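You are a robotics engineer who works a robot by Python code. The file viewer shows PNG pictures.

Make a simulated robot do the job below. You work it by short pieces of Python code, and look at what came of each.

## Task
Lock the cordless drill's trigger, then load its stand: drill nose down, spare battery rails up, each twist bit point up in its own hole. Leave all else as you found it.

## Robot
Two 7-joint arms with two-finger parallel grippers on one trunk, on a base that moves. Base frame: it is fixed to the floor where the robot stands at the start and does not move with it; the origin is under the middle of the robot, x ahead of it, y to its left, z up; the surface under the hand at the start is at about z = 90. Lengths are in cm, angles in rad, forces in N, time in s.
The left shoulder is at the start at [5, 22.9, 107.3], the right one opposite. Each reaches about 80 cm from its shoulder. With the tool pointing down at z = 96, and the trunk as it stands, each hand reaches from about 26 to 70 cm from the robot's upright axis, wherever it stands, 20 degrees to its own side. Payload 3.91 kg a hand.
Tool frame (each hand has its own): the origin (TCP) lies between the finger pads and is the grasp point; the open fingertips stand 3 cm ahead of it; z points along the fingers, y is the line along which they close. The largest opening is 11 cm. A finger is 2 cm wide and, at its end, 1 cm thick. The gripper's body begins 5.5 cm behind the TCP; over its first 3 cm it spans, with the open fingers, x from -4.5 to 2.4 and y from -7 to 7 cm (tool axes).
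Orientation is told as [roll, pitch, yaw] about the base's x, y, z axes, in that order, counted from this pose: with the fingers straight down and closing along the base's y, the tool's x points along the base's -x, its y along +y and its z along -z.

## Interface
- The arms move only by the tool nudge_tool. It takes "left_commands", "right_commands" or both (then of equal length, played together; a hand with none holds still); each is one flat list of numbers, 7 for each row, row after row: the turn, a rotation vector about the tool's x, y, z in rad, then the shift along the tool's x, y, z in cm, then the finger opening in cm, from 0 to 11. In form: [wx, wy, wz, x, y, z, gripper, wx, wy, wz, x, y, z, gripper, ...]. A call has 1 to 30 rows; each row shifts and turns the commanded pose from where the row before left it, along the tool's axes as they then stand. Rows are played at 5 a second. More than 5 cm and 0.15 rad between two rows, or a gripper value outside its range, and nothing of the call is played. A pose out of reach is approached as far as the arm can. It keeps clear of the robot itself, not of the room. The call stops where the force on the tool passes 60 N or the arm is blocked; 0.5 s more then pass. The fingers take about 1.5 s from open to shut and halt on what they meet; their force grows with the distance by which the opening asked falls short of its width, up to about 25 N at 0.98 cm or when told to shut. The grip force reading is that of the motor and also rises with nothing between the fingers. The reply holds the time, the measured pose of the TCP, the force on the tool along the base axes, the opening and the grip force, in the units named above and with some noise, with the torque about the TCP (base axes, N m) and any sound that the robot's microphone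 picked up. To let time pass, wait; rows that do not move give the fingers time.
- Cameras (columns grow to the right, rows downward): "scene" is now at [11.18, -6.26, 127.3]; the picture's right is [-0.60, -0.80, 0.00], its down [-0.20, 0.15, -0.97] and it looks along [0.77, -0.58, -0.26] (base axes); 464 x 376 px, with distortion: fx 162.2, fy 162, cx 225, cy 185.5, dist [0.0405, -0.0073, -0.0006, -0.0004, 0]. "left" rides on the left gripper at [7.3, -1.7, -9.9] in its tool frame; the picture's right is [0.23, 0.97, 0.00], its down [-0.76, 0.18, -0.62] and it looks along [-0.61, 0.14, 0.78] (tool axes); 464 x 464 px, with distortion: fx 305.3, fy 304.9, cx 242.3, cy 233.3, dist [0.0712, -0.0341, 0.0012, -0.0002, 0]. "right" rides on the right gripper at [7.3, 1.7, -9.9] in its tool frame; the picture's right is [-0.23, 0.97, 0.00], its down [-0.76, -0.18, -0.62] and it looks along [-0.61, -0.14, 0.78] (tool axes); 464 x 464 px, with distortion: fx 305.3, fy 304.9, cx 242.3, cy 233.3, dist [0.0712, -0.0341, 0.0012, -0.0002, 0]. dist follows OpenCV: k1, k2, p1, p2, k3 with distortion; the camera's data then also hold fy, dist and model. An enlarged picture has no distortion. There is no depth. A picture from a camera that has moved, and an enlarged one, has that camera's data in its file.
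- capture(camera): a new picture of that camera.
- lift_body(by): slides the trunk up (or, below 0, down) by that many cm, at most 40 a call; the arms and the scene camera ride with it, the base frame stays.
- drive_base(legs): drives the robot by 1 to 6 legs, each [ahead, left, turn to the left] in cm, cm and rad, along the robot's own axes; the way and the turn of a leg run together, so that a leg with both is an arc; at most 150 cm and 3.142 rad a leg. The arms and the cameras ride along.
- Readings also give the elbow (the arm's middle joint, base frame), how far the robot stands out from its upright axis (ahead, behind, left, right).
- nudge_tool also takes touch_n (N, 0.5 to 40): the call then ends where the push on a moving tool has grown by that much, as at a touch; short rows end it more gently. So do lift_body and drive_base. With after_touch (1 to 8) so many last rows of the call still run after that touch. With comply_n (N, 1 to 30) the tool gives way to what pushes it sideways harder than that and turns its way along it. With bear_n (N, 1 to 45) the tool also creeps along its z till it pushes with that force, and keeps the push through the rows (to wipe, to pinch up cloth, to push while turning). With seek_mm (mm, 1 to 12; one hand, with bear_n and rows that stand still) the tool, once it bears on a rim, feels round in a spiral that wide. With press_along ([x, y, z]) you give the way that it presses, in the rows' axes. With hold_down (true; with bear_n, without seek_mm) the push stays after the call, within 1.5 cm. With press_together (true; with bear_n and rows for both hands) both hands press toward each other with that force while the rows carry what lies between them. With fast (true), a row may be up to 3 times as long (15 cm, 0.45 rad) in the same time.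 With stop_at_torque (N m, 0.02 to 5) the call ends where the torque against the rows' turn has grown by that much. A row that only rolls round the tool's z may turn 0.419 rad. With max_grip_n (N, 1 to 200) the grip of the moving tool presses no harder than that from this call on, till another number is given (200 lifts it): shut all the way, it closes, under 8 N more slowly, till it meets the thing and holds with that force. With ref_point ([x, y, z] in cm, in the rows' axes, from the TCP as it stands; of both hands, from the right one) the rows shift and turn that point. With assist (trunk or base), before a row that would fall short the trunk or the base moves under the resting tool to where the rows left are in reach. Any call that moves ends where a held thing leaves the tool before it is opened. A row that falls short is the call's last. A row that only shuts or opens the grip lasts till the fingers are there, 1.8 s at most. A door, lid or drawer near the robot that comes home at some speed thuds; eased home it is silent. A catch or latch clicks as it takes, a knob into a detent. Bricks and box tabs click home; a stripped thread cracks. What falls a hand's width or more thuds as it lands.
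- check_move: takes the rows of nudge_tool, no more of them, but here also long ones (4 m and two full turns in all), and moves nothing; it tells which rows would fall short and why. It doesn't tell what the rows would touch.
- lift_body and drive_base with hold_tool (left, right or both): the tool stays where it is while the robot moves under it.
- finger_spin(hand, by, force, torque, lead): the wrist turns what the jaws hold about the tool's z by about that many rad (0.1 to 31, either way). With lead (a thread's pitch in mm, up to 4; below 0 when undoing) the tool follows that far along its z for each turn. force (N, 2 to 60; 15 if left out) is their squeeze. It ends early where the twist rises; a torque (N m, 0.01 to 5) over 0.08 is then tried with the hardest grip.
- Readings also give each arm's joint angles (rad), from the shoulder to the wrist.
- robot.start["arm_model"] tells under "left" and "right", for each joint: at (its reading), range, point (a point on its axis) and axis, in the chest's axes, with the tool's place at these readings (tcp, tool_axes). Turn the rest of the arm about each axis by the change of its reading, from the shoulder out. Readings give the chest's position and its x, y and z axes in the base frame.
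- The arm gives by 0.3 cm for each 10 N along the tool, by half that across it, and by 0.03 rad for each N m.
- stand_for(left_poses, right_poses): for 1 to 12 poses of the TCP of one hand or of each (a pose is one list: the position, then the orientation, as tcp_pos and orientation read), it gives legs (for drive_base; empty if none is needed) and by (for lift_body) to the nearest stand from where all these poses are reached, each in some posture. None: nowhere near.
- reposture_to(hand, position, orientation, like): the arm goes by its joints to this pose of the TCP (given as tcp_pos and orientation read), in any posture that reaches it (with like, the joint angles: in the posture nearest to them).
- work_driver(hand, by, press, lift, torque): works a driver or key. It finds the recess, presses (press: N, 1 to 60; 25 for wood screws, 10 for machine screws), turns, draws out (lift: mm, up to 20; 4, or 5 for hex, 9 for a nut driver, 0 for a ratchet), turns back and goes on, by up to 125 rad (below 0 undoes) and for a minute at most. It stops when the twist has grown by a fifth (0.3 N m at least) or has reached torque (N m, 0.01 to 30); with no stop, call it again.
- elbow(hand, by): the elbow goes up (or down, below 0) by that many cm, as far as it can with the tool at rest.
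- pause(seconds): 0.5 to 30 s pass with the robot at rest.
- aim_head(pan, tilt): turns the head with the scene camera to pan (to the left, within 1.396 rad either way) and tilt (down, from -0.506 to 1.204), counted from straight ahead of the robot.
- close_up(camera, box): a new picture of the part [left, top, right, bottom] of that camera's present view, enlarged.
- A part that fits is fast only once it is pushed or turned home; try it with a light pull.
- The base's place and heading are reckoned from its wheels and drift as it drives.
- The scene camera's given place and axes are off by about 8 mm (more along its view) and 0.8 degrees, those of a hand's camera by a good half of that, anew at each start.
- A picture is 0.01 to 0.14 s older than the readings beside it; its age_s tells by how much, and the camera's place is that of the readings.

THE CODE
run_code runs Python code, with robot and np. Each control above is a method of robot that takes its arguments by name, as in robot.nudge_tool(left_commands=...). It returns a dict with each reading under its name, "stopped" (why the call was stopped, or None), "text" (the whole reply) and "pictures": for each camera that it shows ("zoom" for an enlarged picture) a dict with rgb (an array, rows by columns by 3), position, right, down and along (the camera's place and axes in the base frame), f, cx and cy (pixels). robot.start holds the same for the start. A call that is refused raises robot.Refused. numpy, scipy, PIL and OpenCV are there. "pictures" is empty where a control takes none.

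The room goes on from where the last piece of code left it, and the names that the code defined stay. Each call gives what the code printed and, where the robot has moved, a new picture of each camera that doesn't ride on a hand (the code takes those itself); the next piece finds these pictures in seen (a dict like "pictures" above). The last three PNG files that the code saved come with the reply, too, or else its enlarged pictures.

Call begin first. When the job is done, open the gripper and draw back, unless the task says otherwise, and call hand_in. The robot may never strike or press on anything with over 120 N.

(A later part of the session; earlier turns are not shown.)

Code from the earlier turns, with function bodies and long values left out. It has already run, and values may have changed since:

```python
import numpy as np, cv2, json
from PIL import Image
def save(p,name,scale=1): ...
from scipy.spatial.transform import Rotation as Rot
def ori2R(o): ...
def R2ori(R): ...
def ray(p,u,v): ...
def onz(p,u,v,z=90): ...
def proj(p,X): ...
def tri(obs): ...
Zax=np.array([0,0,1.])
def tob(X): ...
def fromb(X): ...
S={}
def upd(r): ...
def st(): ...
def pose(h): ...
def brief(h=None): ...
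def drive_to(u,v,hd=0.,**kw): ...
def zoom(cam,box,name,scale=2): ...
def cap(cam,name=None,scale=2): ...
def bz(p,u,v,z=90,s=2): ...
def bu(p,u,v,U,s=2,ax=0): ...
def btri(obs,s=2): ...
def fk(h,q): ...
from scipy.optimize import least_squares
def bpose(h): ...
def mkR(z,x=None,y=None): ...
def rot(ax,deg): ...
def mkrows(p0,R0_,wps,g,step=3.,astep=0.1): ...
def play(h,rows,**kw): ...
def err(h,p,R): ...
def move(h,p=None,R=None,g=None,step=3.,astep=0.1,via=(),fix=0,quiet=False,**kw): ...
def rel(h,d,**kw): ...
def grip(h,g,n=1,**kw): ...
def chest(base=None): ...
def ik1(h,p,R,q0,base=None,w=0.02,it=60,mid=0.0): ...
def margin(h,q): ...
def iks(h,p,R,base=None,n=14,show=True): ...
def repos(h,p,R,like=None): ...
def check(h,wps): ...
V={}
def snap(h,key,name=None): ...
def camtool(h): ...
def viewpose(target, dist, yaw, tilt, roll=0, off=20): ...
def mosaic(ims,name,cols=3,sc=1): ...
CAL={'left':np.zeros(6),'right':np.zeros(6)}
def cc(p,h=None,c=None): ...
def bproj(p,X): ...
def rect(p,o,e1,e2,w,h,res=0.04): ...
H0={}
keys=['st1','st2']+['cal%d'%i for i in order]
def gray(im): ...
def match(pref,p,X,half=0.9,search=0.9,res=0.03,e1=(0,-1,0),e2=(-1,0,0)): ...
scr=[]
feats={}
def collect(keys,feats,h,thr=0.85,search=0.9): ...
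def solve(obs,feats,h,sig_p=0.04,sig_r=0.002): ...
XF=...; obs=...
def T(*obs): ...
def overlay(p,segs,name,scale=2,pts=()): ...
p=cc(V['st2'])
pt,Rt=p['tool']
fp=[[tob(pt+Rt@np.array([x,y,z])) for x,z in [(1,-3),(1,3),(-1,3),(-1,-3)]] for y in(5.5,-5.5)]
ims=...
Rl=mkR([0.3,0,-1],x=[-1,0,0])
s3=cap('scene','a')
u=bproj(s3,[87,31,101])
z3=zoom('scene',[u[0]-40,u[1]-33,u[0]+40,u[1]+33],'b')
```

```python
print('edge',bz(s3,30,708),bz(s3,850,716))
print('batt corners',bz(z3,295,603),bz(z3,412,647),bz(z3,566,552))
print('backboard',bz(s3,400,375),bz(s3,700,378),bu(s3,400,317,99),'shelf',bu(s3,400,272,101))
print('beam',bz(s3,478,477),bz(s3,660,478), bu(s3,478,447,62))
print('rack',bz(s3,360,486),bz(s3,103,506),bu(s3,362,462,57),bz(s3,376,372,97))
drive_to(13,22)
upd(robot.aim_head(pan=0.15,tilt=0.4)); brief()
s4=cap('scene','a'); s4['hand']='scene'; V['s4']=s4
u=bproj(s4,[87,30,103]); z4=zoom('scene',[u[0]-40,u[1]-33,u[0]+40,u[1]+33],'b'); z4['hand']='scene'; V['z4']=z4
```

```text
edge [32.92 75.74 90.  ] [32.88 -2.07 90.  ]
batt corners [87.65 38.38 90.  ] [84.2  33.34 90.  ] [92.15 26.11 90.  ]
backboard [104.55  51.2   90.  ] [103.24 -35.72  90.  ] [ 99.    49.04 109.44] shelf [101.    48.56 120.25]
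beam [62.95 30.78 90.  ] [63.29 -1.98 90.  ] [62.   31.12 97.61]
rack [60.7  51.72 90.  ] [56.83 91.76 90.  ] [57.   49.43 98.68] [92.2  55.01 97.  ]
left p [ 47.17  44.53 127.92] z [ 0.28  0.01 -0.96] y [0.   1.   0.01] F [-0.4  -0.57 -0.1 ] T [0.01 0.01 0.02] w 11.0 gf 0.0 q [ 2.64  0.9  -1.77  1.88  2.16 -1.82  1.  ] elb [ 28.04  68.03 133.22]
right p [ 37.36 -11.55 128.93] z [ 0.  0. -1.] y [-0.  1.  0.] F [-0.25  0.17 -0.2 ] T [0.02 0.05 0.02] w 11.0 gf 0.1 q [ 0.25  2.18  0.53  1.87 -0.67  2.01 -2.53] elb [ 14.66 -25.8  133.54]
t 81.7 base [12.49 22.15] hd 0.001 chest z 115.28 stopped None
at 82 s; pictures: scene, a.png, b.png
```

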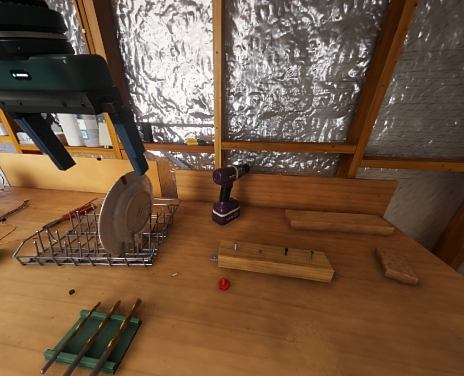

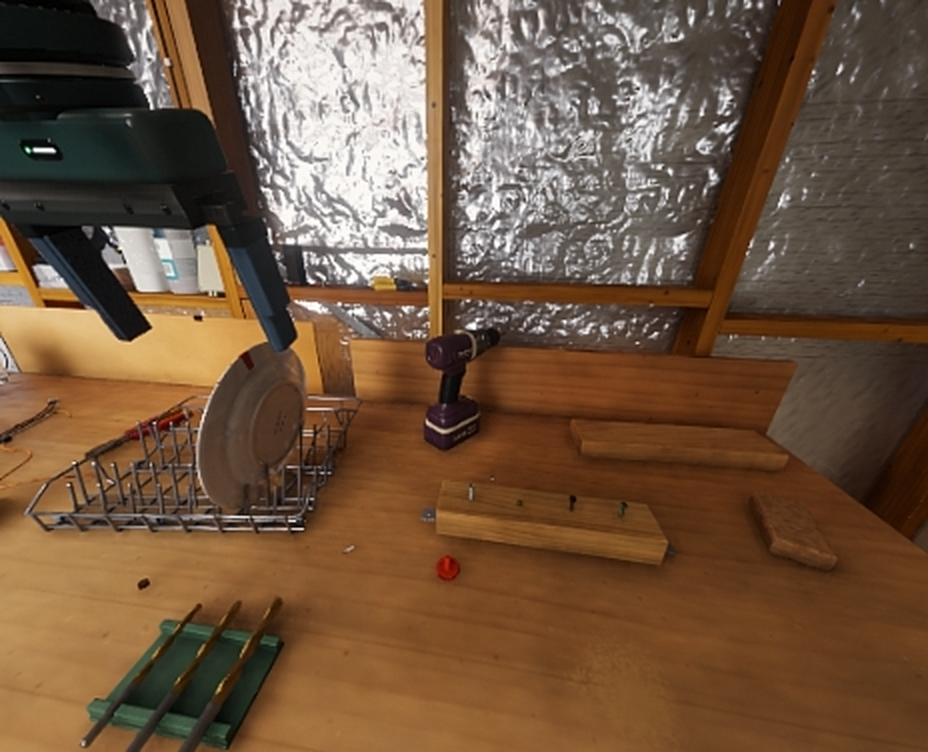

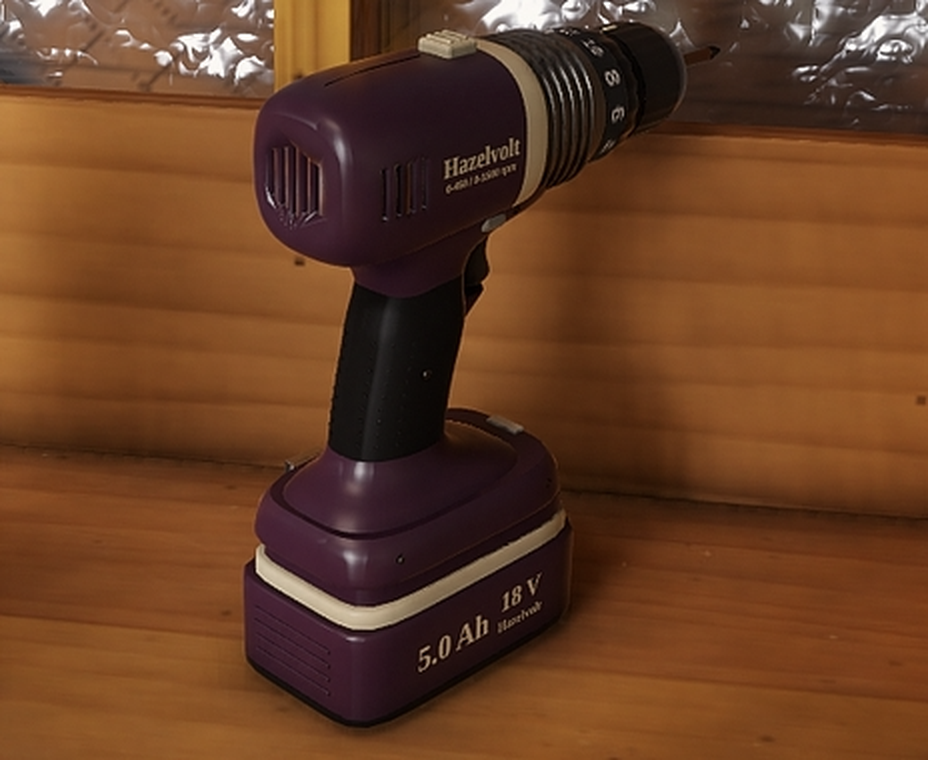

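```python
print('plate top',btri([(s3,313,316),(s4,272,343)]),'beam screw',btri([(s3,503,433),(s4,471,484)]),'gear',btri([(z3,472,15),(z4,447,40)]),'btn',btri([(z3,516,179),(z4,493,223)]),'tip',btri([(z3,668,22),(z4,720,50)]))
def lookR(z,up=(0,0,1)): return mkR(z,x=up)
A=[([66,40,120],lookR([0.8,-0.45,-0.25])),([80,50,121],lookR([0.55,-0.75,-0.3])),([68,18,116],lookR([0.85,0.35,-0.25]))]
for p,R in A: print(p); iks('left',p,R)
```

```text
plate top (array([ 70.17,  58.5 , 117.92]), array([0.07, 0.07])) beam screw (array([66.03, 26.31, 97.55]), array([0., 0.])) gear (array([ 89.52,  31.28, 115.47]), array([0.02, 0.02])) btn (array([ 88.31,  29.41, 109.17]), array([0.05, 0.05])) tip (array([103.6 ,  21.37, 111.57]), array([0.06, 0.06]))
[66, 40, 120]
  q [ 1.19  1.   -0.76  2.1  -2.14  0.93  0.56] m 0.42 elb [ 34.93  70.19 109.95] wr [ 50.03  49.   125.  ]
  q [ 1.58  1.12 -1.24  2.1   1.01 -0.73 -2.41] m 0.42 elb [ 32.84  71.99 116.09] wr [ 50.02  48.99 124.99]
  q [-0.44  2.27  0.53  2.1   0.4  -0.26 -1.35] m 0.3 elb [ 28.19  67.95 133.24] wr [ 50.03  49.   124.99]
  q [-0.33  2.44  0.33  2.1   2.85  0.24  2.62] m 0.02 elb [ 27.37  64.24 137.56] wr [ 50.02  48.99 125.  ]
[80, 50, 121]
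  q [ 1.6   0.78 -1.15  0.92 -0.89  1.06 -0.92] m 0.89 elb [ 41.02  65.41 116.73] wr [ 69.32  64.59 126.84]
  q [ 1.37  0.62 -0.5   0.93  1.72 -1.29  2.33] m 0.67 elb [ 43.4   62.07 111.8 ] wr [ 69.31  64.58 126.84]
[68, 18, 116]
  q [ 2.1  -0.13 -1.96  1.48 -2.21  1.68  1.96] m 0.27 elb [ 44.45  38.91 130.09] wr [ 51.05  11.03 121.  ]
  q [ 1.92 -0.08 -1.76  1.48  0.7  -1.82 -1.31] m 0.19 elb [ 46.79  40.44 125.51] wr [ 51.04  11.03 120.99]
  q [ 1.51 -0.09 -1.33  1.48  0.1  -1.98 -1.72] m 0.02 elb [ 48.47  40.14 113.96] wr [ 51.04  11.03 120.99]
  q [ 0.99 -0.4  -0.75  1.48  2.37  1.78  0.81] m 0.01 elb [ 42.02  31.61 101.02] wr [ 51.05  11.03 121.  ]
at 82 s; pictures: none, as the robot has not moved
```

```python
rel('left',[0,-3,4])
repos('left',[56,38,132],A[0][1],like=[1.58,1.12,-1.24,2.1,1.01,-0.73,-2.41])
move('left',[68,39,119],A[0][1]); st(); brief('left')
snap('left','d1','a')
```

```text
left at [ 47.09  41.43 131.82] err [-0.09 -0.11 -0.1 ] [-0.11  0.17  0.08] F [-0.74  0.16 -0.1 ] w 11.0
Traceback (most recent call last):
  File "code20", line 3, in <module>
    repos('left',[56,38,132],A[0][1],like=[1.58,1.12,-1.24,2.1,1.01,-0.73,-2.41])
    ~~~~~^^^^^^^^^^^^^^^^^^^^^^^^^^^^^^^^^^^^^^^^^^^^^^^^^^^^^^^^^^^^^^^^^^^^^^^^
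  File "code8", line 89, in repos
    r=upd(robot.reposture_to(hand=h,position=[float(x) for x in fromb(p)],orientation=[float(x) for x in R2ori(B@R)],**kw))
          ~~~~~~~~~~~~~~~~~~^^^^^^^^^^^^^^^^^^^^^^^^^^^^^^^^^^^^^^^^^^^^^^^^^^^^^^^^^^^^^^^^^^^^^^^^^^^^^^^^^^^^^^^^^^^^^^
Refused: it found no way there; nothing moved
at 83 s; pictures: scene
```

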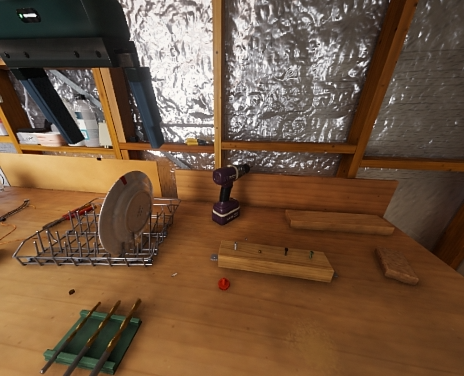

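```python
def sim(h,wps,base=None,q0=None,start=None,show=True,mid=0.03):
    p,R=bpose(h) if start is None else start
    q=np.array(S[h+'_joint angles'] if q0 is None else q0); worst=0;mm=9
    for p1,R1 in wps:
        p1=np.array(p1,float); rv=Rot.from_matrix(R.T@R1).as_rotvec()
        n=max(1,int(max(np.linalg.norm(p1-p)/4,np.linalg.norm(rv)/0.15))+1); w=0
        for i in range(1,n+1):
            q,e,pts=ik1(h,p+(p1-p)*i/n,R@Rot.from_rotvec(rv*i/n).as_matrix(),q,base,it=14,mid=mid); w=max(w,e); mm=min(mm,margin(h,q))
        p,R=p1,R1; worst=max(worst,w)
        if show: print('  ',p1,'q',q,'e',round(w,2),'m',round(margin(h,q),2),'elb',pts[3],'wr',pts[5])
    return worst,mm,q
wp=[([50,40,130],mkR([0.4,-0.2,-1],x=[0,1,0])),([52,40,130],mkR([0.6,-0.3,-1],x=[1,0,0])),([62,40,126],A[0][1]),([68,39,119],A[0][1])]
sim('left',wp); check('left',wp)
```

```text
[ 50.  40. 130.] q [ 2.24  0.83 -1.26  1.81  2.   -1.85 -0.45] e 0.0 m 0.16 elb [ 35.03  66.36 129.57] wr [ 43.05  43.48 147.34]
   [ 52.  40. 130.] q [ 2.1   0.86 -1.11  1.88  1.84 -1.78 -1.91] e 0.0 m 0.23 elb [ 35.9   67.22 126.95] wr [ 42.53  44.74 145.78]
   [ 62.  40. 126.] q [ 1.69  1.14 -1.12  2.15  1.19 -0.9  -2.44] e 0.0 m 0.36 elb [ 32.22  72.22 117.83] wr [ 46.02  48.99 130.99]
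   [ 68.  39. 119.] q [ 1.53  1.06 -1.23  2.04  0.96 -0.73 -2.41] e 0.0 m 0.48 elb [ 34.64  70.93 115.3 ] wr [ 52.02  47.99 123.99]
every row is in reach
at 83 s; pictures: scene
```

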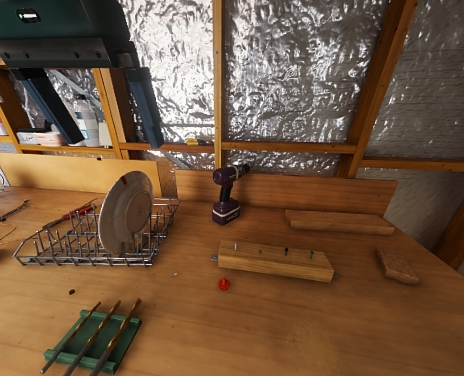

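```python
def path(h,wps,**kw): return move(h,wps[-1][0],wps[-1][1],via=wps[:-1],**kw)
path('left',wp,astep=0.12); st(); brief('left')
snap('left','d1','a')
move('left',[70,22,115],mkR([0.85,0.25,-0.15],x=[0,0,1])); st(); brief('left')
snap('left','d2','b')
```

```text
left at [ 68.19  38.99 119.01] err [ 0.19 -0.01  0.01] [-0.02  0.    0.04] F [ 0.53  0.24 -0.5 ] w 11.0
left p [ 68.16  39.   119.04] z [ 0.84 -0.47 -0.26] y [-0.49 -0.87  0.  ] F [ 0.11 -0.2   0.4 ] T [ 0.02 -0.   -0.01] w 11.0 gf 0.0 q [ 1.7   1.07 -1.43  2.03  0.95 -0.65 -2.33] elb [ 34.04  71.34 117.36]
t 92.1 base [12.49 22.15] hd 0.001 chest z 115.26 stopped None
left at [ 69.94  21.97 115.05] err [-0.06 -0.03  0.05] [0.18 0.12 0.28] F [ 0.44 -0.07  0.1 ] w 11.0
left p [ 69.91  21.99 115.05] z [ 0.95  0.28 -0.17] y [ 0.28 -0.96 -0.  ] F [ 0.9   0.59 -0.4 ] T [ 0.03 -0.01  0.  ] w 11.0 gf 0.2 q [ 1.66  0.12 -1.55  1.64  0.25 -1.81 -1.56] elb [ 48.52  46.52 117.64]
t 94.8 base [12.48 22.15] hd 0.001 chest z 114.73 stopped None
at 95 s; pictures: scene, a.png, b.png
```

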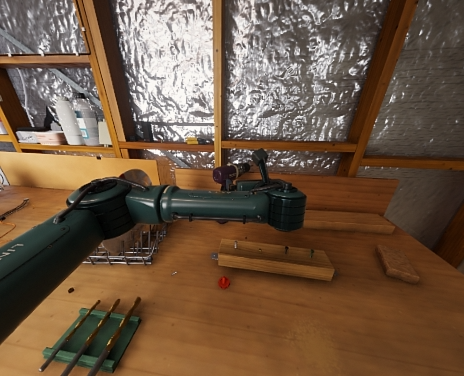

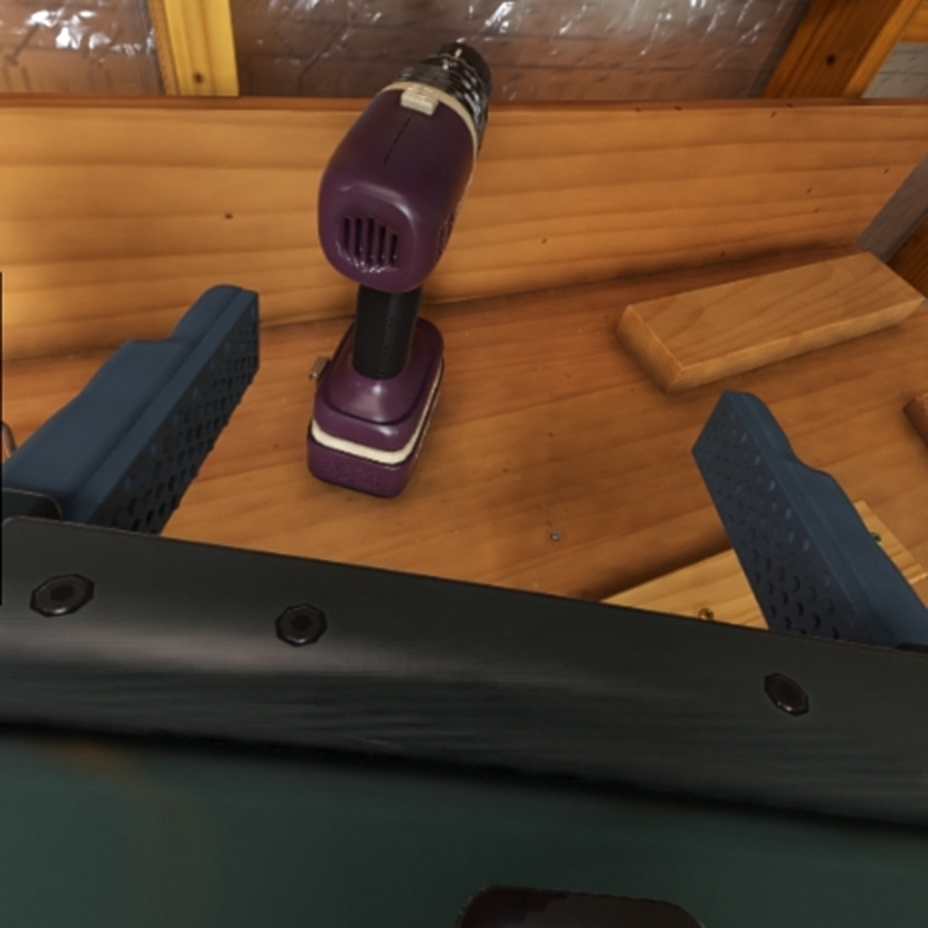

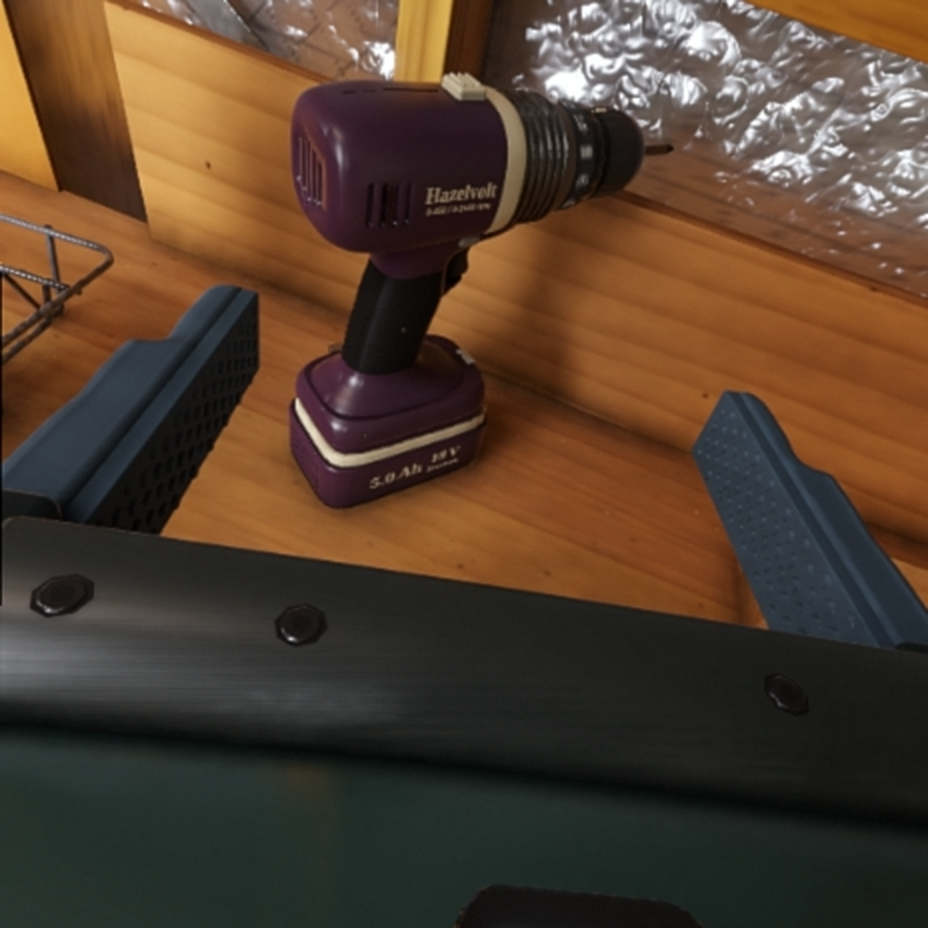

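```python
def zsnap(h,box,key,name=None):
    p=zoom(h,box,name or 'tmp'); p['hand']=h; V[key]=p
    if h!='scene': p['tool']=pose(h)
    return p
zsnap('left',[130,25,350,260],'d2z','a')
g=T(('d1',420,97,2),('d2',463,86,2));print('gear',g)
tip=T(('d1',461,40,2),('d2',672,148,2));print('tip',tip)
v=T(('d1',371,240,2),('d2',312,170,2));print('rear vent',v)
print('groove',T(('d1',385,163,2),('d2',341,94,2)))
print('knot',T(('d1',228,215,2),('d2',207,165,2)))
for k,uv in [('d1',(311,473)),('d1',(392,499)),('d2',(335,508)),('d2',(470,465))]: print(bz(cc(V[k]),*uv))
dn=tip[0]-v[0]; print(np.degrees(np.arctan2(dn[1],dn[0])),np.linalg.norm(dn))
```

```text
gear (array([ 91.5 ,  30.51, 114.56]), array([0.07, 0.07]))
tip (array([107.5 ,  20.23, 110.43]), array([0.2, 0.2]))
rear vent (array([ 85.68,  34.91, 111.17]), array([0.04, 0.04]))
groove (array([ 86.64,  34.11, 114.23]), array([0.07, 0.07]))
knot (array([ 87.33,  40.76, 110.11]), array([1.4, 1.4]))
[87.78 37.43 90.  ]
[83.81 32.57 90.  ]
[83.94 32.24 90.  ]
[92.23 25.33 90.  ]
-33.92498672948665 26.311190372576174
at 95 s; pictures: a.png
```

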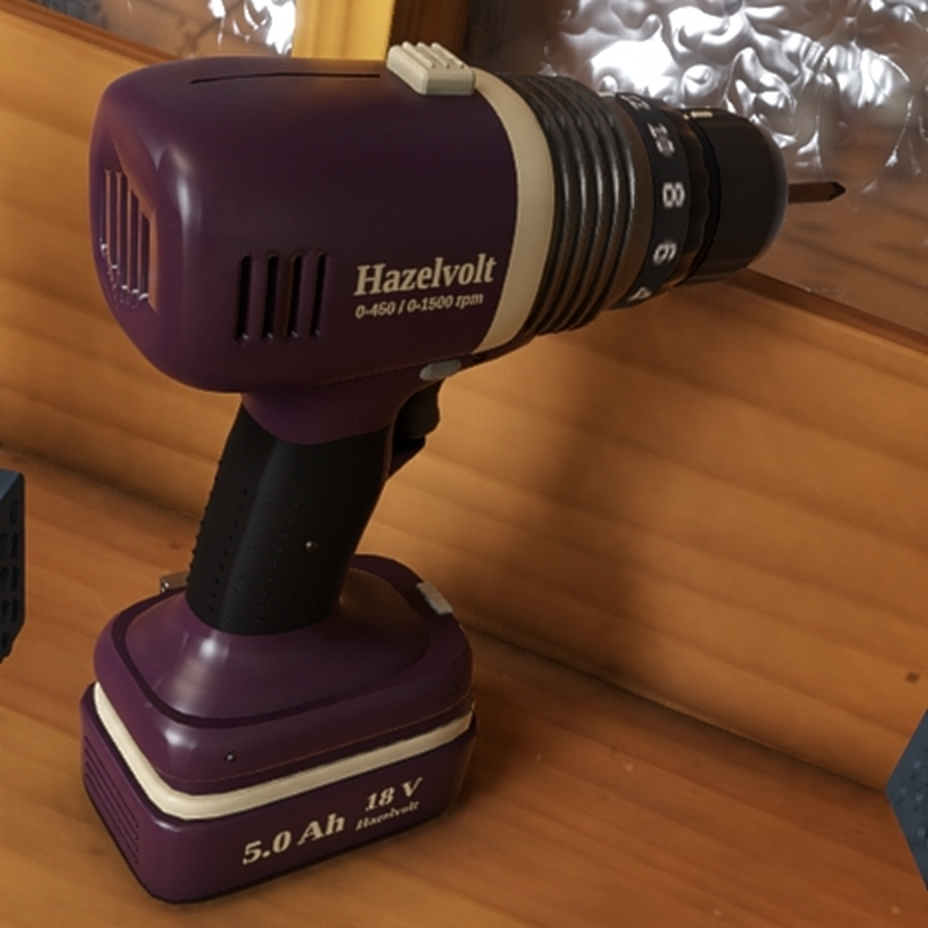

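```python
wp=[([74,14,112],mkR([0.8,0.45,0.0],x=[0,0,1]))]
sim('left',wp)
check('left',wp)
hd=np.radians(-35); Fd=np.array([np.cos(hd),np.sin(hd),0]); Ld=np.array([-Fd[1],Fd[0],0]); O=np.array([91.5,30.5,90.])
def gridim(im,w,h,res,x0,y0,stepc=2):
    im=im.copy()
    for a in np.arange(np.ceil((x0-w/2)/stepc)*stepc,x0+w/2,stepc):
        x=int((a-(x0-w/2))/res); im[:,x]=(im[:,x]*0.6+np.array([0,100,100])).astype(np.uint8); cv2.putText(im,'%g'%a,(x+2,12),0,0.4,(255,255,0))
    for b in np.arange(np.ceil((y0-h/2)/stepc)*stepc,y0+h/2,stepc):
        y=min(im.shape[0]-1,int((y0+h/2-b)/res)); im[y]=(im[y]*0.6+np.array([0,100,100])).astype(np.uint8); cv2.putText(im,'%g'%b,(2,y-2),0,0.4,(255,255,0))
    return im
im=rect(cc(V['d2z']),O+Fd*5+[0,0,12],Fd,[0,0,-1],32,30,0.035)[0]
Image.fromarray(gridim(im,32,30,0.035,5,12)).save('a.png')
```

```text
[ 74.  14. 112.] q [ 1.57 -0.35 -1.68  0.9   0.08 -1.76 -1.48] e 0.0 m 0.05 elb [ 46.18  32.46 114.41] wr [ 57.43   4.69 112.  ]
every row is in reach
at 95 s; pictures: scene, a.png
```

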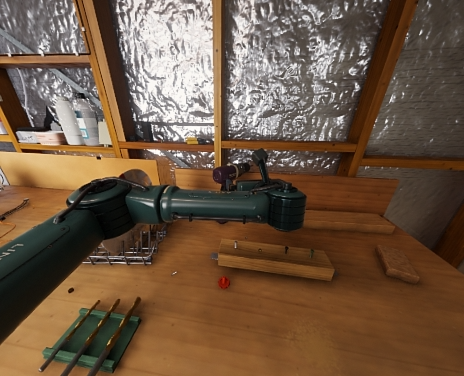

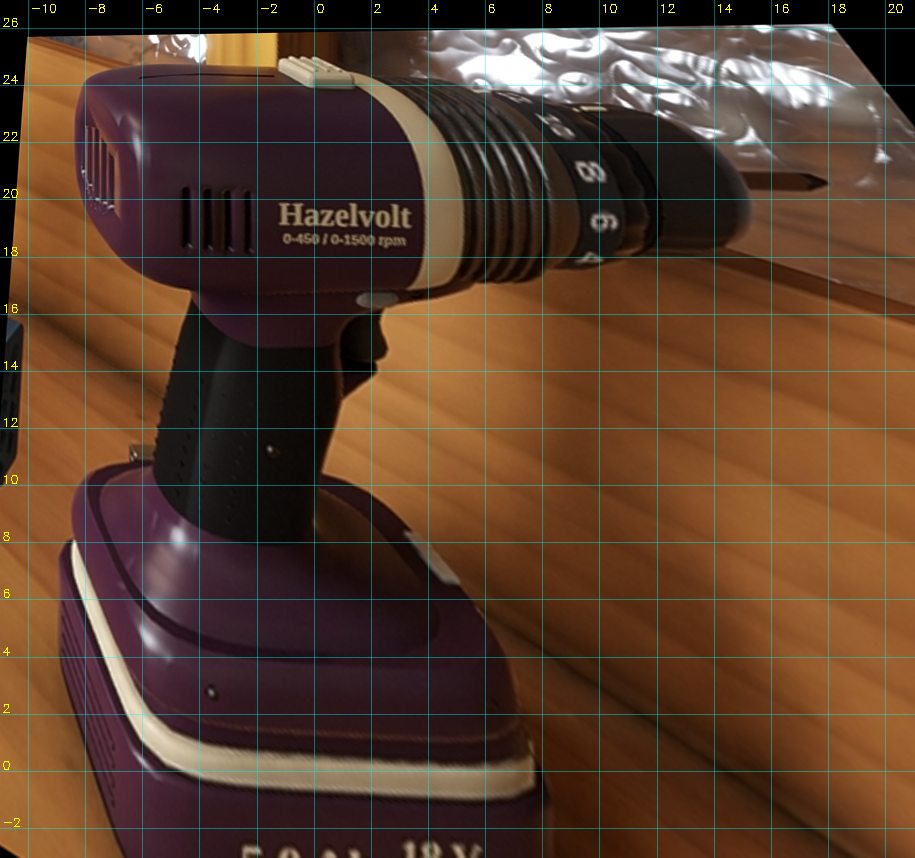

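```python
path('left',[([64,36,124],A[0][1]),([48,44,128],mkR([0.7,-0.3,-0.6],x=[0,0,1]))],astep=0.12); brief('left')
hd=np.radians(-36.5); Fd=np.array([np.cos(hd),np.sin(hd),0]); Ld=np.array([-Fd[1],Fd[0],0])
Rg=mkR(Fd*np.cos(0.14)-Zax*np.sin(0.14),x=[0,0,1]); pg=O+Fd*(-2.7)+[0,0,13]
print(pg)
for base in [(13,65,0,115),(13,58,0.15,115),(12,62,0.3,112),(13,65,0,122)]:
    print(base); iks('right',pg,Rg,base); iks('right',pg-Rg[:,2]*14,Rg,base)
```

```text
left at [ 47.98  44.2  127.82] err [-0.02  0.2  -0.18] [-0.46 -0.27 -0.06] F [-0.53 -0.24  0.1 ] w 11.0
left p [ 47.98  44.2  127.82] z [ 0.72 -0.32 -0.61] y [-0.39 -0.92  0.01] F [-0.53 -0.24  0.1 ] T [ 0.01  0.02 -0.02] w 11.0 gf 0.0 q [ 2.12  1.23 -1.08  2.24  1.78 -1.51 -2.4 ] elb [ 27.49  73.48 121.84]
t 98.2 base [12.48 22.15] hd 0.001 chest z 114.75 stopped None
[ 89.33  32.11 103.  ]
(13, 65, 0, 115)
  q [ 1.22  0.37 -1.11  0.87 -0.28 -1.07 -1.68] m 0.77 elb [ 46.09  32.66 105.67] wr [ 74.21  43.3  105.65]
  q [ 1.09  0.27 -0.73  0.87 -0.54 -1.01 -1.85] m 0.67 elb [ 45.49  35.03 102.37] wr [ 74.21  43.3  105.65]
  q [ 0.99 -0.12  0.21  0.87  1.92  0.68  0.93] m 0.28 elb [44.82 45.35 99.66] wr [ 74.21  43.3  105.65]
  q [ 1.6   0.37 -2.04  0.87 -2.84  1.06  1.87] m 0.03 elb [ 47.61  32.7  114.81] wr [ 74.21  43.3  105.65]
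  q [ 1.65 -0.38  2.18  0.87  1.95 -0.35 -0.77] m 0.02 elb [ 47.4   52.08 116.06] wr [ 74.21  43.3  105.65]
  q [ 1.62 -0.4   2.1   0.87 -1.08  0.32  2.33] m 0.01 elb [ 47.28  52.47 115.3 ] wr [ 74.21  43.21 105.65]
  q [ 0.92  0.38 -0.84  1.54 -0.48 -1.5  -1.94] m 0.5 elb [42.21 31.95 98.39] wr [ 63.06  51.55 107.6 ]
  q [ 0.65 -0.1  -0.19  1.54  2.18  1.13  0.77] m 0.3 elb [38.28 45.49 91.71] wr [ 63.07  51.55 107.6 ]
  q [ 1.73  0.48 -2.05  1.54 -2.82  1.57  1.96] m 0.04 elb [ 46.09  29.35 118.68] wr [ 63.07  51.55 107.6 ]
(13, 58, 0.15, 115)
  q [ 0.98  0.36 -0.65  1.1  -0.57 -1.2  -1.89] m 0.77 elb [47.83 30.08 99.88] wr [ 74.21  43.3  105.65]
  q [ 1.14  0.49 -1.05  1.1  -0.31 -1.29 -1.7 ] m 0.72 elb [ 48.99  27.   104.08] wr [ 74.21  43.3  105.65]
  q [ 0.87 -0.08  0.16  1.1   1.97  0.84  0.89] m 0.32 elb [45.61 41.95 96.48] wr [ 74.21  43.3  105.65]
  q [ 1.63  0.51 -2.04  1.1  -2.84  1.29  1.91] m 0.02 elb [ 51.06  26.99 115.74] wr [ 74.21  43.3  105.65]
  q [ 1.76 -0.4   2.33  1.1   1.76 -0.45 -0.61] m 0.01 elb [ 48.38  50.91 119.03] wr [ 74.21  43.3  105.65]
  q [ 1.75 -0.4   2.32  1.1  -1.38  0.44  2.53] m 0.01 elb [ 48.38  50.92 118.99] wr [ 74.21  43.27 105.65]
  q [ 0.79  0.31 -0.65  1.61 -0.68 -1.59 -2.06] m 0.42 elb [44.67 31.38 95.01] wr [ 63.06  51.55 107.6 ]
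  q [ 0.61 -0.11 -0.18  1.61  2.07  1.23  0.79] m 0.29 elb [39.75 42.65 90.83] wr [ 63.07  51.55 107.6 ]
(12, 62, 0.3, 112)
  q [ 0.9   0.69 -0.59  1.29 -0.39 -1.25 -1.93] m 0.76 elb [48.57 29.52 98.11] wr [ 74.21  43.3  105.65]
  q [ 1.14  0.85 -1.06  1.29 -0.15 -1.31 -1.7 ] m 0.69 elb [ 49.37  26.47 103.69] wr [ 74.21  43.3  105.65]
  q [0.85 0.02 0.42 1.29 2.12 0.78 0.59] m 0.43 elb [47.31 47.32 92.83] wr [ 74.21  43.3  105.65]
  q [ 1.57 -0.36  1.78  1.29  1.63 -0.06 -0.12] m 0.04 elb [ 49.26  59.02 111.54] wr [ 74.21  43.3  105.65]
  q [ 1.51 -0.37  1.67  1.29  0.22  0.01  1.38] m 0.03 elb [ 49.05  59.21 109.84] wr [ 74.21  43.3  105.65]
  q [ 1.5  -0.37  1.66  1.29 -2.27 -0.01 -2.41] m 0.03 elb [ 49.03  59.22 109.69] wr [ 74.21  43.3  105.65]
  q [-1.1   2.54  0.42  1.29 -2.54  1.14  2.2 ] m 0.03 elb [ 51.48  32.48 122.08] wr [ 74.21  43.3  105.65]
  q [-1.13  2.49  0.51  1.29  0.55 -1.17 -1.  ] m 0.02 elb [ 51.39  31.28 121.11] wr [ 74.21  43.3  105.65]
  q [ 0.69  0.56 -0.45  1.8  -0.56 -1.62 -2.13] m 0.38 elb [45.84 31.99 92.61] wr [ 63.06  51.55 107.6 ]
  q [ 0.58 -0.03  0.09  1.8   2.16  1.19  0.56] m 0.37 elb [41.27 47.78 87.24] wr [ 63.07  51.55 107.6 ]
  q [ 1.01  0.85 -0.97  1.8  -0.22 -1.77 -1.78] m 0.24 elb [ 48.28  26.12 101.35] wr [ 63.06  51.55 107.6 ]
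  q [-0.95  2.52  0.53  1.8   0.63 -1.58 -0.89] m 0.05 elb [ 49.61  31.55 125.58] wr [ 63.07  51.55 107.61]
  q [-0.93  2.55  0.49  1.8  -2.48  1.55  2.28] m 0.02 elb [ 49.51  32.3  126.3 ] wr [ 63.07  51.55 107.6 ]
(13, 65, 0, 122)
  q [ 1.12  0.29 -1.05  0.71 -0.46 -0.97 -1.55] m 0.68 elb [ 45.6   34.97 109.64] wr [ 74.21  43.3  105.65]
  q [ 1.    0.19 -0.61  0.71 -0.78 -0.88 -1.71] m 0.59 elb [ 44.73  37.52 106.84] wr [ 74.21  43.3  105.65]
  q [ 0.94 -0.09  0.18  0.71  1.72  0.62  1.24] m 0.31 elb [ 44.17  44.45 105.42] wr [ 74.21  43.3  105.65]
  q [ 1.47 -0.33  2.11  0.71  2.   -0.42 -0.73] m 0.08 elb [ 47.66  50.38 117.85] wr [ 74.21  43.3  105.65]
  q [ 1.13 -0.34  1.09  0.71  0.6   0.33  1.52] m 0.07 elb [ 45.39  50.63 110.06] wr [ 74.21  43.3  105.65]
  q [ 1.47  0.28 -2.14  0.71 -2.86  1.    2.02] m 0.0 elb [ 48.02  35.18 117.98] wr [ 74.21  43.3  105.65]
  q [ 0.77  0.33 -0.79  1.45 -0.63 -1.39 -1.85] m 0.62 elb [ 39.81  33.44 101.64] wr [ 63.06  51.55 107.6 ]
  q [ 0.55 -0.07 -0.22  1.45  2.1   1.04  0.95] m 0.33 elb [35.86 44.81 96.73] wr [ 63.07  51.55 107.6 ]
  q [ 1.63  0.42 -2.15  1.45 -2.86  1.54  2.11] m 0.0 elb [ 47.05  31.11 122.76] wr [ 63.07  51.55 107.6 ]
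at 98 s; pictures: scene
```

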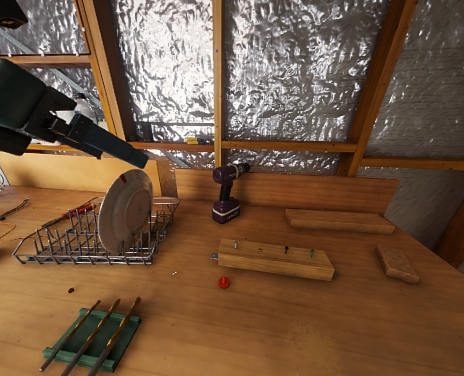

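```python
print('plate right',bu(s3,335,365,72),bu(s3,330,420,70),'rack',bz(s3,362,462,98))
pr=[58,-3,120];Rr=mkR([0.85,-0.1,-0.45],x=[0,0,1])
o=iks('right',pr,Rr)
```

```text
plate right [ 72.    57.04 108.26] [70.   58.99 97.54] rack [57.77 49.7  98.  ]
  q [-0.23  2.2   0.66  2.34 -2.01  1.08  1.53] m 0.17 elb [ 23.83 -25.12 133.14] wr [ 41.3   -1.03 128.84]
  q [ 1.84  1.13 -1.27  2.34 -2.16  1.58  1.24] m 0.17 elb [ 32.08 -28.02 119.33] wr [ 41.3   -1.03 128.84]
  q [-0.21  2.22  0.63  2.34  1.14 -1.06 -1.6 ] m 0.17 elb [ 23.47 -24.74 133.73] wr [ 41.3   -1.03 128.84]
  q [ 1.84  1.13 -1.27  2.34  0.98 -1.58 -1.9 ] m 0.17 elb [ 32.09 -28.02 119.3 ] wr [ 41.3   -1.03 128.84]
at 98 s; pictures: none, as the robot has not moved
```

```python
def tryrepos(h,p,R,like):
    try: return repos(h,p,R,like)
    except robot.Refused as e: print('refused',e)
r=tryrepos('right',[62,-3,122],Rr,[1.84,1.13,-1.27,2.2,0.98,-1.5,-1.9])
brief('right')
```

```text
refused it found no way there; nothing moved
right p [ 37.37 -11.56 128.93] z [ 0.  0. -1.] y [-0.  1.  0.] F [ 0.25 -0.17  0.4 ] T [ 0.01 -0.02 -0.01] w 11.0 gf 0.0 q [ 0.25  2.2   0.52  1.85 -0.66  2.01 -2.55] elb [ 14.77 -25.36 133.73]
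t 98.2 base [12.48 22.15] hd 0.001 chest z 114.75 stopped None
at 98 s; pictures: scene
```

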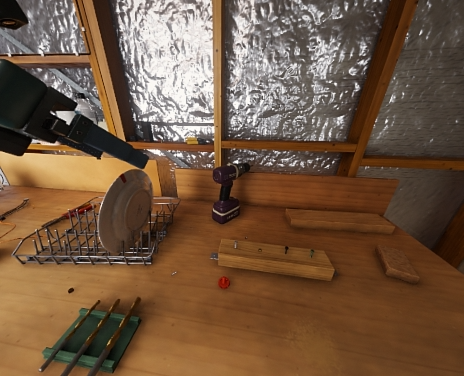

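```python
def bfk(h,q,base=None):
    cp,C=chest(base);p_,R_,pts,_=fk(h,q); return C@p_+cp,C@R_,pts@C.T+cp
def jline(h,qs,n=6,show=True):
    q0=np.array(S[h+'_joint angles']);out=[]
    for q1 in qs:
        q1=np.array(q1,float)
        for i in range(1,n+1):
            q=q0+(q1-q0)*i/n;p,R,pts=bfk(h,q);out.append((q,p,R))
            if show: print('  tcp',p,'wr',pts[5],'elb',pts[3])
        q0=q1
    return out
def jgo(h,out):
    for q,p,R in out:
        if tryrepos(h,p,R,q) is None or S['stopped']: return False
    return True
qt,_,_=ik1('right',[62,-3,122],Rr,[1.84,1.13,-1.27,2.2,0.98,-1.5,-1.9]);print(qt)
hop=jline('right',[qt],8)
```

```text
[ 1.86  1.05 -1.29  2.18  0.97 -1.53 -1.98]
  tcp [ 40.88  -7.44 129.34] wr [ 36.24 -17.31 144.9 ] elb [ 12.94 -27.92 129.13]
  tcp [ 44.21  -5.14 134.27] wr [ 36.4  -21.1  140.99] elb [ 12.96 -29.95 124.37]
  tcp [ 47.58  -6.43 140.21] wr [ 37.89 -22.48 137.08] elb [ 14.7  -31.26 120.09]
  tcp [ 52.04  -9.77 143.35] wr [ 40.31 -21.39 133.94] elb [ 17.87 -31.81 116.86]
  tcp [ 57.74 -11.65 141.96] wr [ 42.91 -18.09 131.98] elb [ 22.   -31.59 115.12]
  tcp [ 62.81  -9.88 136.61] wr [ 44.9  -13.1  131.14] elb [ 26.48 -30.64 115.11]
  tcp [ 64.6   -5.76 129.12] wr [ 45.74  -7.15 130.98] elb [ 30.69 -29.   116.85]
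  tcp [ 62.  -3. 122.] wr [ 45.3   -1.03 130.84] elb [ 34.02 -26.76 120.12]
at 98 s; pictures: none, as the robot has not moved
```

```python
ok=jgo('right',hop[1::2]); brief('right')
if ok:
    upd(robot.lift_body(by=5))
    rel('left',[-6,0,0])
    drive_to(12.5,62); upd(robot.aim_head(pan=-0.35,tilt=0.45)); brief()
    pr=cap('right','a'); pr['hand']='right'; pr['tool']=pose('right'); V['r1']=pr
```

```text
right repos [ 44.24  -5.11 134.34] err [0.03 0.03 0.07] [-0.15  0.01  0.26] q [ 0.56  2.47 -0.26  1.93 -2.73 -1.17  0.11] elb [  6.72 -20.77 135.86] None
refused it found no way there; nothing moved
right p [ 44.24  -5.11 134.34] z [ 0.41  0.84 -0.36] y [-0.02  0.4   0.92] F [ 1.21  0.5  -0.1 ] T [ 0.01  0.   -0.04] w 11.0 gf 0.0 q [ 0.56  2.47 -0.26  1.93 -2.73 -1.17  0.11] elb [  6.72 -20.77 135.86]
t 103.1 base [12.49 22.15] hd 0.001 chest z 114.7 stopped None
at 103 s; pictures: scene
```

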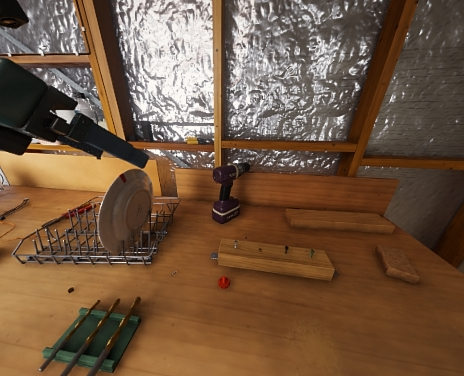

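```python
r=upd(robot.elbow(hand='right',by=-15)); print(r['text'][:200]); brief('right')
check('right',[([62,-3,122],Rr)])
sim('right',[([62,-3,122],Rr)])
hop=jline('right',[qt],6)
```

```text
t: 104.0
left_tcp_pos: [63.64, -13.87, 127.88]
left_orientation: [0.009, 0.911, 1.785]
left_ft_force: [0.2, 0.2, -0.4]
left_torque: [-0.04, -0.03, 0.04]
left_grip_width: 11.0
left_gripper_force: 0.2
l
right p [ 44.19  -5.1  134.34] z [ 0.41  0.84 -0.35] y [-0.02  0.4   0.92] F [ 0.25 -0.17  0.5 ] T [ 0.02 -0.    0.01] w 11.0 gf 0.0 q [ 0.59  2.37 -0.21  1.93 -2.85 -1.13  0.21] elb [  7.14 -23.08 133.87]
t 104.0 base [12.48 22.15] hd 0.001 chest z 114.73 stopped None
every row is in reach
   [ 62.  -3. 122.] q [-0.27  2.31  0.65  2.17 -1.95  0.97  1.48] e 0.0 m 0.25 elb [ 25.19 -22.92 135.32] wr [ 45.3   -1.03 130.84]
  tcp [ 38.68  -7.77 143.92] wr [ 36.02 -24.89 136.13] elb [  7.35 -27.31 127.39]
  tcp [ 36.36 -18.53 149.43] wr [ 38.05 -25.25 131.74] elb [ 10.29 -30.32 121.37]
  tcp [ 41.72 -29.16 146.79] wr [ 41.38 -22.3  129.07] elb [ 15.49 -31.79 117.1 ]
  tcp [ 53.15 -29.97 138.91] wr [ 44.45 -16.66 128.51] elb [ 21.97 -31.67 115.35]
  tcp [ 62.32 -18.83 130.15] wr [ 45.94  -9.23 129.48] elb [ 28.52 -29.97 116.44]
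  tcp [ 61.91  -3.09 121.98] wr [ 45.21  -1.12 130.82] elb [ 33.94 -26.84 120.1 ]
at 104 s; pictures: scene
```

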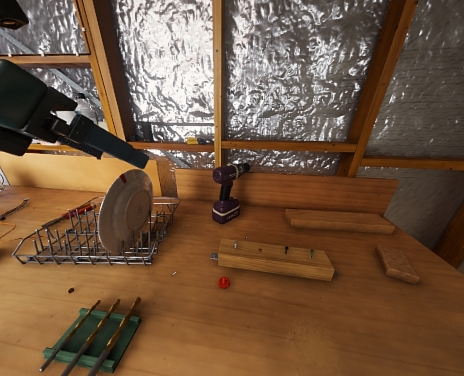

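```python
upd(robot.lift_body(by=5))
rel('left',[-6,0,0])
drive_to(12.5,62); upd(robot.aim_head(pan=-0.35,tilt=0.45)); brief()
qt,_,_=ik1('right',[62,37,127],Rr,[1.84,1.13,-1.27,2.2,0.98,-1.5,-1.9]);print(qt)
hop=jline('right',[qt],6)
```

```text
left at [ 42.01  44.13 132.87] err [ 0.   -0.04  0.09] [-0.   -0.19  0.09] F [-0.52  1.35 -0.5 ] w 11.0
left p [ 42.    83.49 132.89] z [ 0.72 -0.32 -0.62] y [-0.4  -0.92  0.  ] F [-0.02  0.14  0.3 ] T [-0.03 -0.    0.01] w 11.0 gf 0.1 q [ 2.2   1.29 -0.99  2.34  1.94 -1.59 -2.31] elb [ 25.47 113.4  126.61]
right p [ 44.22  34.06 139.24] z [ 0.41  0.84 -0.35] y [-0.02  0.4   0.92] F [-0.85  0.36  0.8 ] T [-0.04  0.01 -0.02] w 11.0 gf 0.1 q [ 0.59  2.37 -0.21  1.93 -2.85 -1.13  0.21] elb [  7.27  16.67 138.95]
t 111.6 base [12.76 61.28] hd -0.001 chest z 119.64 stopped None
[ 1.86  1.03 -1.29  2.17  0.97 -1.55 -1.96]
  tcp [ 38.68  31.49 148.9 ] wr [ 36.09  14.37 141.07] elb [  7.44  12.03 132.24]
  tcp [ 36.36  20.7  154.34] wr [ 38.22  14.07 136.63] elb [ 10.5    8.99 126.15]
  tcp [ 41.86  10.15 151.63] wr [ 41.66  17.16 133.97] elb [ 15.87   7.54 121.88]
  tcp [ 53.46   9.64 143.8 ] wr [ 44.77  23.01 133.47] elb [ 22.51   7.77 120.21]
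  tcp [ 62.61  21.14 135.16] wr [ 46.19  30.66 134.51] elb [ 29.16   9.61 121.44]
  tcp [ 62.  37. 127.] wr [ 45.3   38.97 135.84] elb [ 34.59  12.94 125.27]
at 112 s; pictures: scene
```

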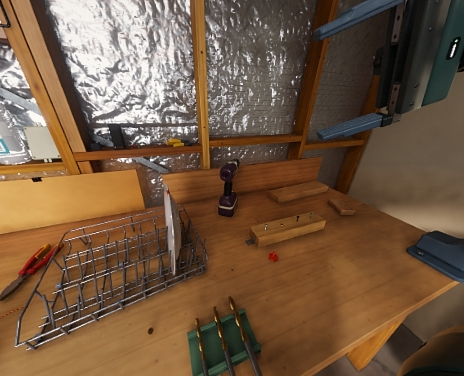

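```python
for q,p,R in hop:
    r=tryrepos('right',p,R,q)
    if r is None: break
    if np.abs(np.array(S['right_joint angles'])-q).max()>0.8: print('other posture, wanted',q); break
```

```text
right repos [ 38.7   31.45 148.92] err [ 0.01 -0.04  0.02] [-0.01  0.01 -0.22] q [ 0.7   2.29 -0.42  1.97 -2.08 -1.34 -0.24] elb [  6.7   14.64 136.03] None
right repos [ 36.29  20.68 154.2 ] err [-0.06 -0.02 -0.14] [-0.12 -0.14 -0.2 ] q [ 0.72  2.15 -0.48  2.01 -1.42 -1.54 -0.5 ] elb [  8.5   11.75 132.99] None
right repos [ 41.95  10.2  151.74] err [0.09 0.04 0.11] [-0.   -0.13 -0.3 ] q [ 0.7   1.86 -0.37  2.05 -0.85 -1.5  -0.75] elb [ 13.98   8.43 126.91] None
right repos [ 53.49   9.6  143.85] err [ 0.03 -0.03  0.05] [-0.05 -0.22 -0.21] q [ 0.15  2.26 -0.08  2.09  0.04 -1.52 -0.49] elb [ 16.61  14.47 139.06] None
other posture, wanted [ 1.44  1.47 -0.93  2.09 -0.3  -1.41 -1.23]
at 118 s; pictures: scene
```

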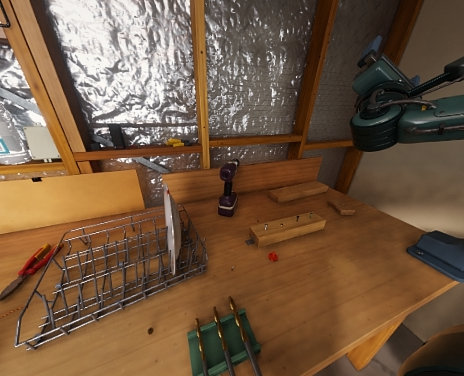

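```python
r=tryrepos('right',[62,37,127],Rr,qt); brief('right')
```

```text
refused it found no way there; nothing moved
right p [ 53.49   9.6  143.85] z [ 0.45 -0.7   0.55] y [-0.4  -0.71 -0.58] F [-0.3   0.09 -0.4 ] T [-0.02  0.02 -0.02] w 11.0 gf 0.1 q [ 0.15  2.26 -0.08  2.09  0.04 -1.52 -0.49] elb [ 16.61  14.47 139.06]
t 118.3 base [12.76 61.28] hd -0.001 chest z 119.55 stopped None
at 119 s; pictures: scene
```

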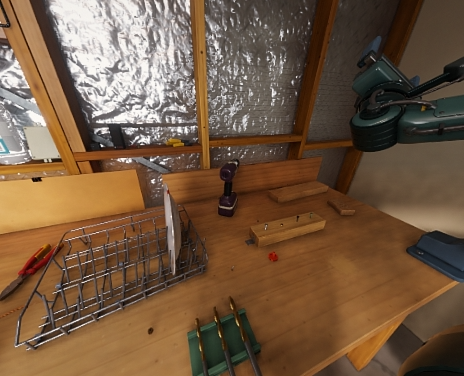

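```python
r=upd(robot.elbow(hand='right',by=-22)); print(r['stopped']); brief('right')
wp=[(hop[4][1],hop[4][2]),([60,34,128],Rr)]
sim('right',wp);check('right',wp)
```

```text
None
right p [ 53.34   9.69 143.83] z [ 0.46 -0.7   0.55] y [-0.4  -0.71 -0.58] F [0.26 0.55 1.  ] T [0.03 0.04 0.01] w 11.0 gf 0.1 q [-0.92  1.66  1.39  2.09 -0.27 -1.44 -1.18] elb [ 21.55   7.68 121.74]
t 121.6 base [12.76 61.28] hd -0.001 chest z 119.29 stopped None
   [ 62.61  21.14 135.16] q [-0.66  1.9   1.09  2.12  0.44 -1.38 -1.35] e 0.0 m 0.39 elb [ 25.63   9.7  128.06] wr [ 46.19  30.66 134.51]
   [ 60.  34. 128.] q [-0.4   2.08  0.92  2.2   1.2  -1.18 -1.86] e 0.0 m 0.31 elb [ 25.24  12.11 133.97] wr [ 43.3   35.97 136.84]
every row is in reach
at 122 s; pictures: scene
```

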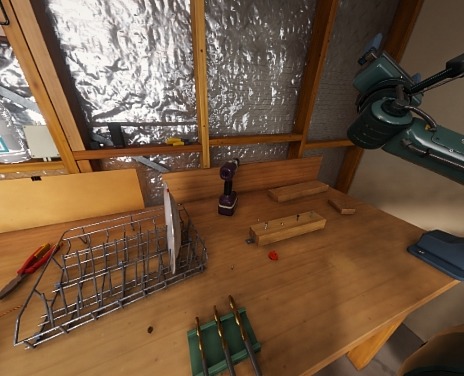

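```python
def jdev(h,q1):
    q0=np.array(S[h+'_joint angles']);P_=np.array([bfk(h,q0+(q1-q0)*t)[0] for t in np.linspace(0,1,15)])
    d=P_[-1]-P_[0];t=np.clip((P_-P_[0])@d/(d@d+1e-9),0,1)
    return np.linalg.norm(P_-P_[0]-t[:,None]*d,axis=1).max(),min(P_[0,2],P_[-1,2])-P_[:,2].min()
for q in ([1.2,0.8,-1.0,1.8,0,-1.3,-1.2],[1.3,0.8,-1.1,1.6,0,-1.2,-1.4],[1.4,0.7,-1.2,1.7,0.3,-1.3,-1.6],[1.0,0.9,-0.8,1.9,-0.2,-1.3,-1.2]):
    q=np.array(q);p,R,pts=bfk('right',q);print(p,R[:,2],pts[3],jdev('right',q))
print(jdev('right',qt))
q=np.array([1.4,0.7,-1.2,1.7,0.3,-1.3,-1.6]);p,R,pts=bfk('right',q)
```

```text
[ 76.41  31.52 120.1 ] [ 0.93 -0.35 -0.08] [ 39.31  17.32 112.04] (np.float64(22.447107452419637), np.float64(3.562829495980594))
[ 80.08  27.21 120.54] [ 0.9  -0.42 -0.07] [ 39.95  17.39 114.05] (np.float64(24.184170848201294), np.float64(4.903152613034777))
[ 78.29  38.33 118.18] [ 0.93 -0.22 -0.29] [ 42.34  19.84 115.78] (np.float64(26.011885591795426), np.float64(5.366827877184008))
[ 72.94  25.14 121.39] [ 0.88 -0.47  0.06] [ 35.57  15.   109.45] (np.float64(18.73916066699037), np.float64(1.690371010867949))
(np.float64(14.68591518850804), np.float64(1.3668660546317426))
at 122 s; pictures: none, as the robot has not moved
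```

```python
q=np.array([1.1,1.0,-0.8,2.0,-0.2,-1.3,-1.2]);p,R,pts=bfk('right',q);print(p,R[:,2],pts[3],jdev('right',q))
r=tryrepos('right',p,R,q)
if r is None: r=tryrepos('right',[62,37,127],Rr,qt)
brief('right')
```

```text
[ 69.62  24.26 128.77] [ 0.86 -0.46  0.21] [ 34.29  13.09 112.39] (np.float64(15.194051235160465), np.float64(2.345678231945172))
right repos [ 69.68  24.25 128.83] err [ 0.06 -0.01  0.06] [ 0.13  0.12 -0.12] q [ 1.3   1.06 -1.04  2.   -0.14 -1.33 -1.09] elb [ 33.75  12.04 115.27] None
right p [ 69.68  24.25 128.83] z [ 0.86 -0.46  0.21] y [-0.21 -0.7  -0.68] F [-0.68 -1.48 -0.6 ] T [ 0.02 -0.01 -0.01] w 11.0 gf 0.0 q [ 1.3   1.06 -1.04  2.   -0.14 -1.33 -1.09] elb [ 33.75  12.04 115.27]
t 126.3 base [12.76 61.28] hd -0.001 chest z 118.62 stopped None
at 126 s; pictures: scene
```

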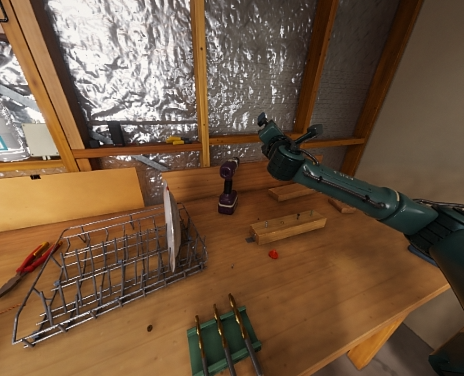

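```python
def hdR(hdeg,tilt,roll=0):
    h_=np.radians(hdeg);t=np.radians(tilt)
    return mkR([np.cos(h_)*np.cos(t),np.sin(h_)*np.cos(t),-np.sin(t)],x=[0,0,1] if abs(tilt)<80 else [np.cos(h_),np.sin(h_),0])@rot([0,0,1],roll)
def snap(h,key,name=None):
    p=cap(h,name); p['hand']=h; p['S']=dict(S); V[key]=p
    if h!='scene': p['tool']=pose(h)
    return p
wps=[([70,20,116],hdR(20,5)),([76,16,108],hdR(40,-8)),([72,26,112],hdR(10,5)),([73,37,110],hdR(-22,0))]
sim('right',wps);check('right',wps)
```

```text
[ 70.  20. 116.] q [ 2.12  1.45 -2.21  1.73  0.15  0.09 -1.68] e 0.0 m 0.36 elb [ 22.82   7.88 120.46] wr [ 52.21  13.53 117.65]
   [ 76.  16. 108.] q [ 1.33  1.05 -1.67  0.83  0.5   1.03 -2.03] e 0.0 m 0.79 elb [ 34.21  12.54 114.3 ] wr [ 61.59   3.91 105.35]
   [ 72.  26. 112.] q [ 0.49  1.07 -0.36  1.87  0.53 -0.47 -2.51] e 0.0 m 0.49 elb [ 26.56  11.64 105.73] wr [ 53.36  22.72 113.65]
   [ 73.  37. 110.] q [ 0.58  0.38 -0.53  1.88 -0.61 -1.19 -2.19] e 0.0 m 0.63 elb [34.97 27.78 95.16] wr [ 55.39  44.12 110.  ]
every row is in reach
at 126 s; pictures: scene
```

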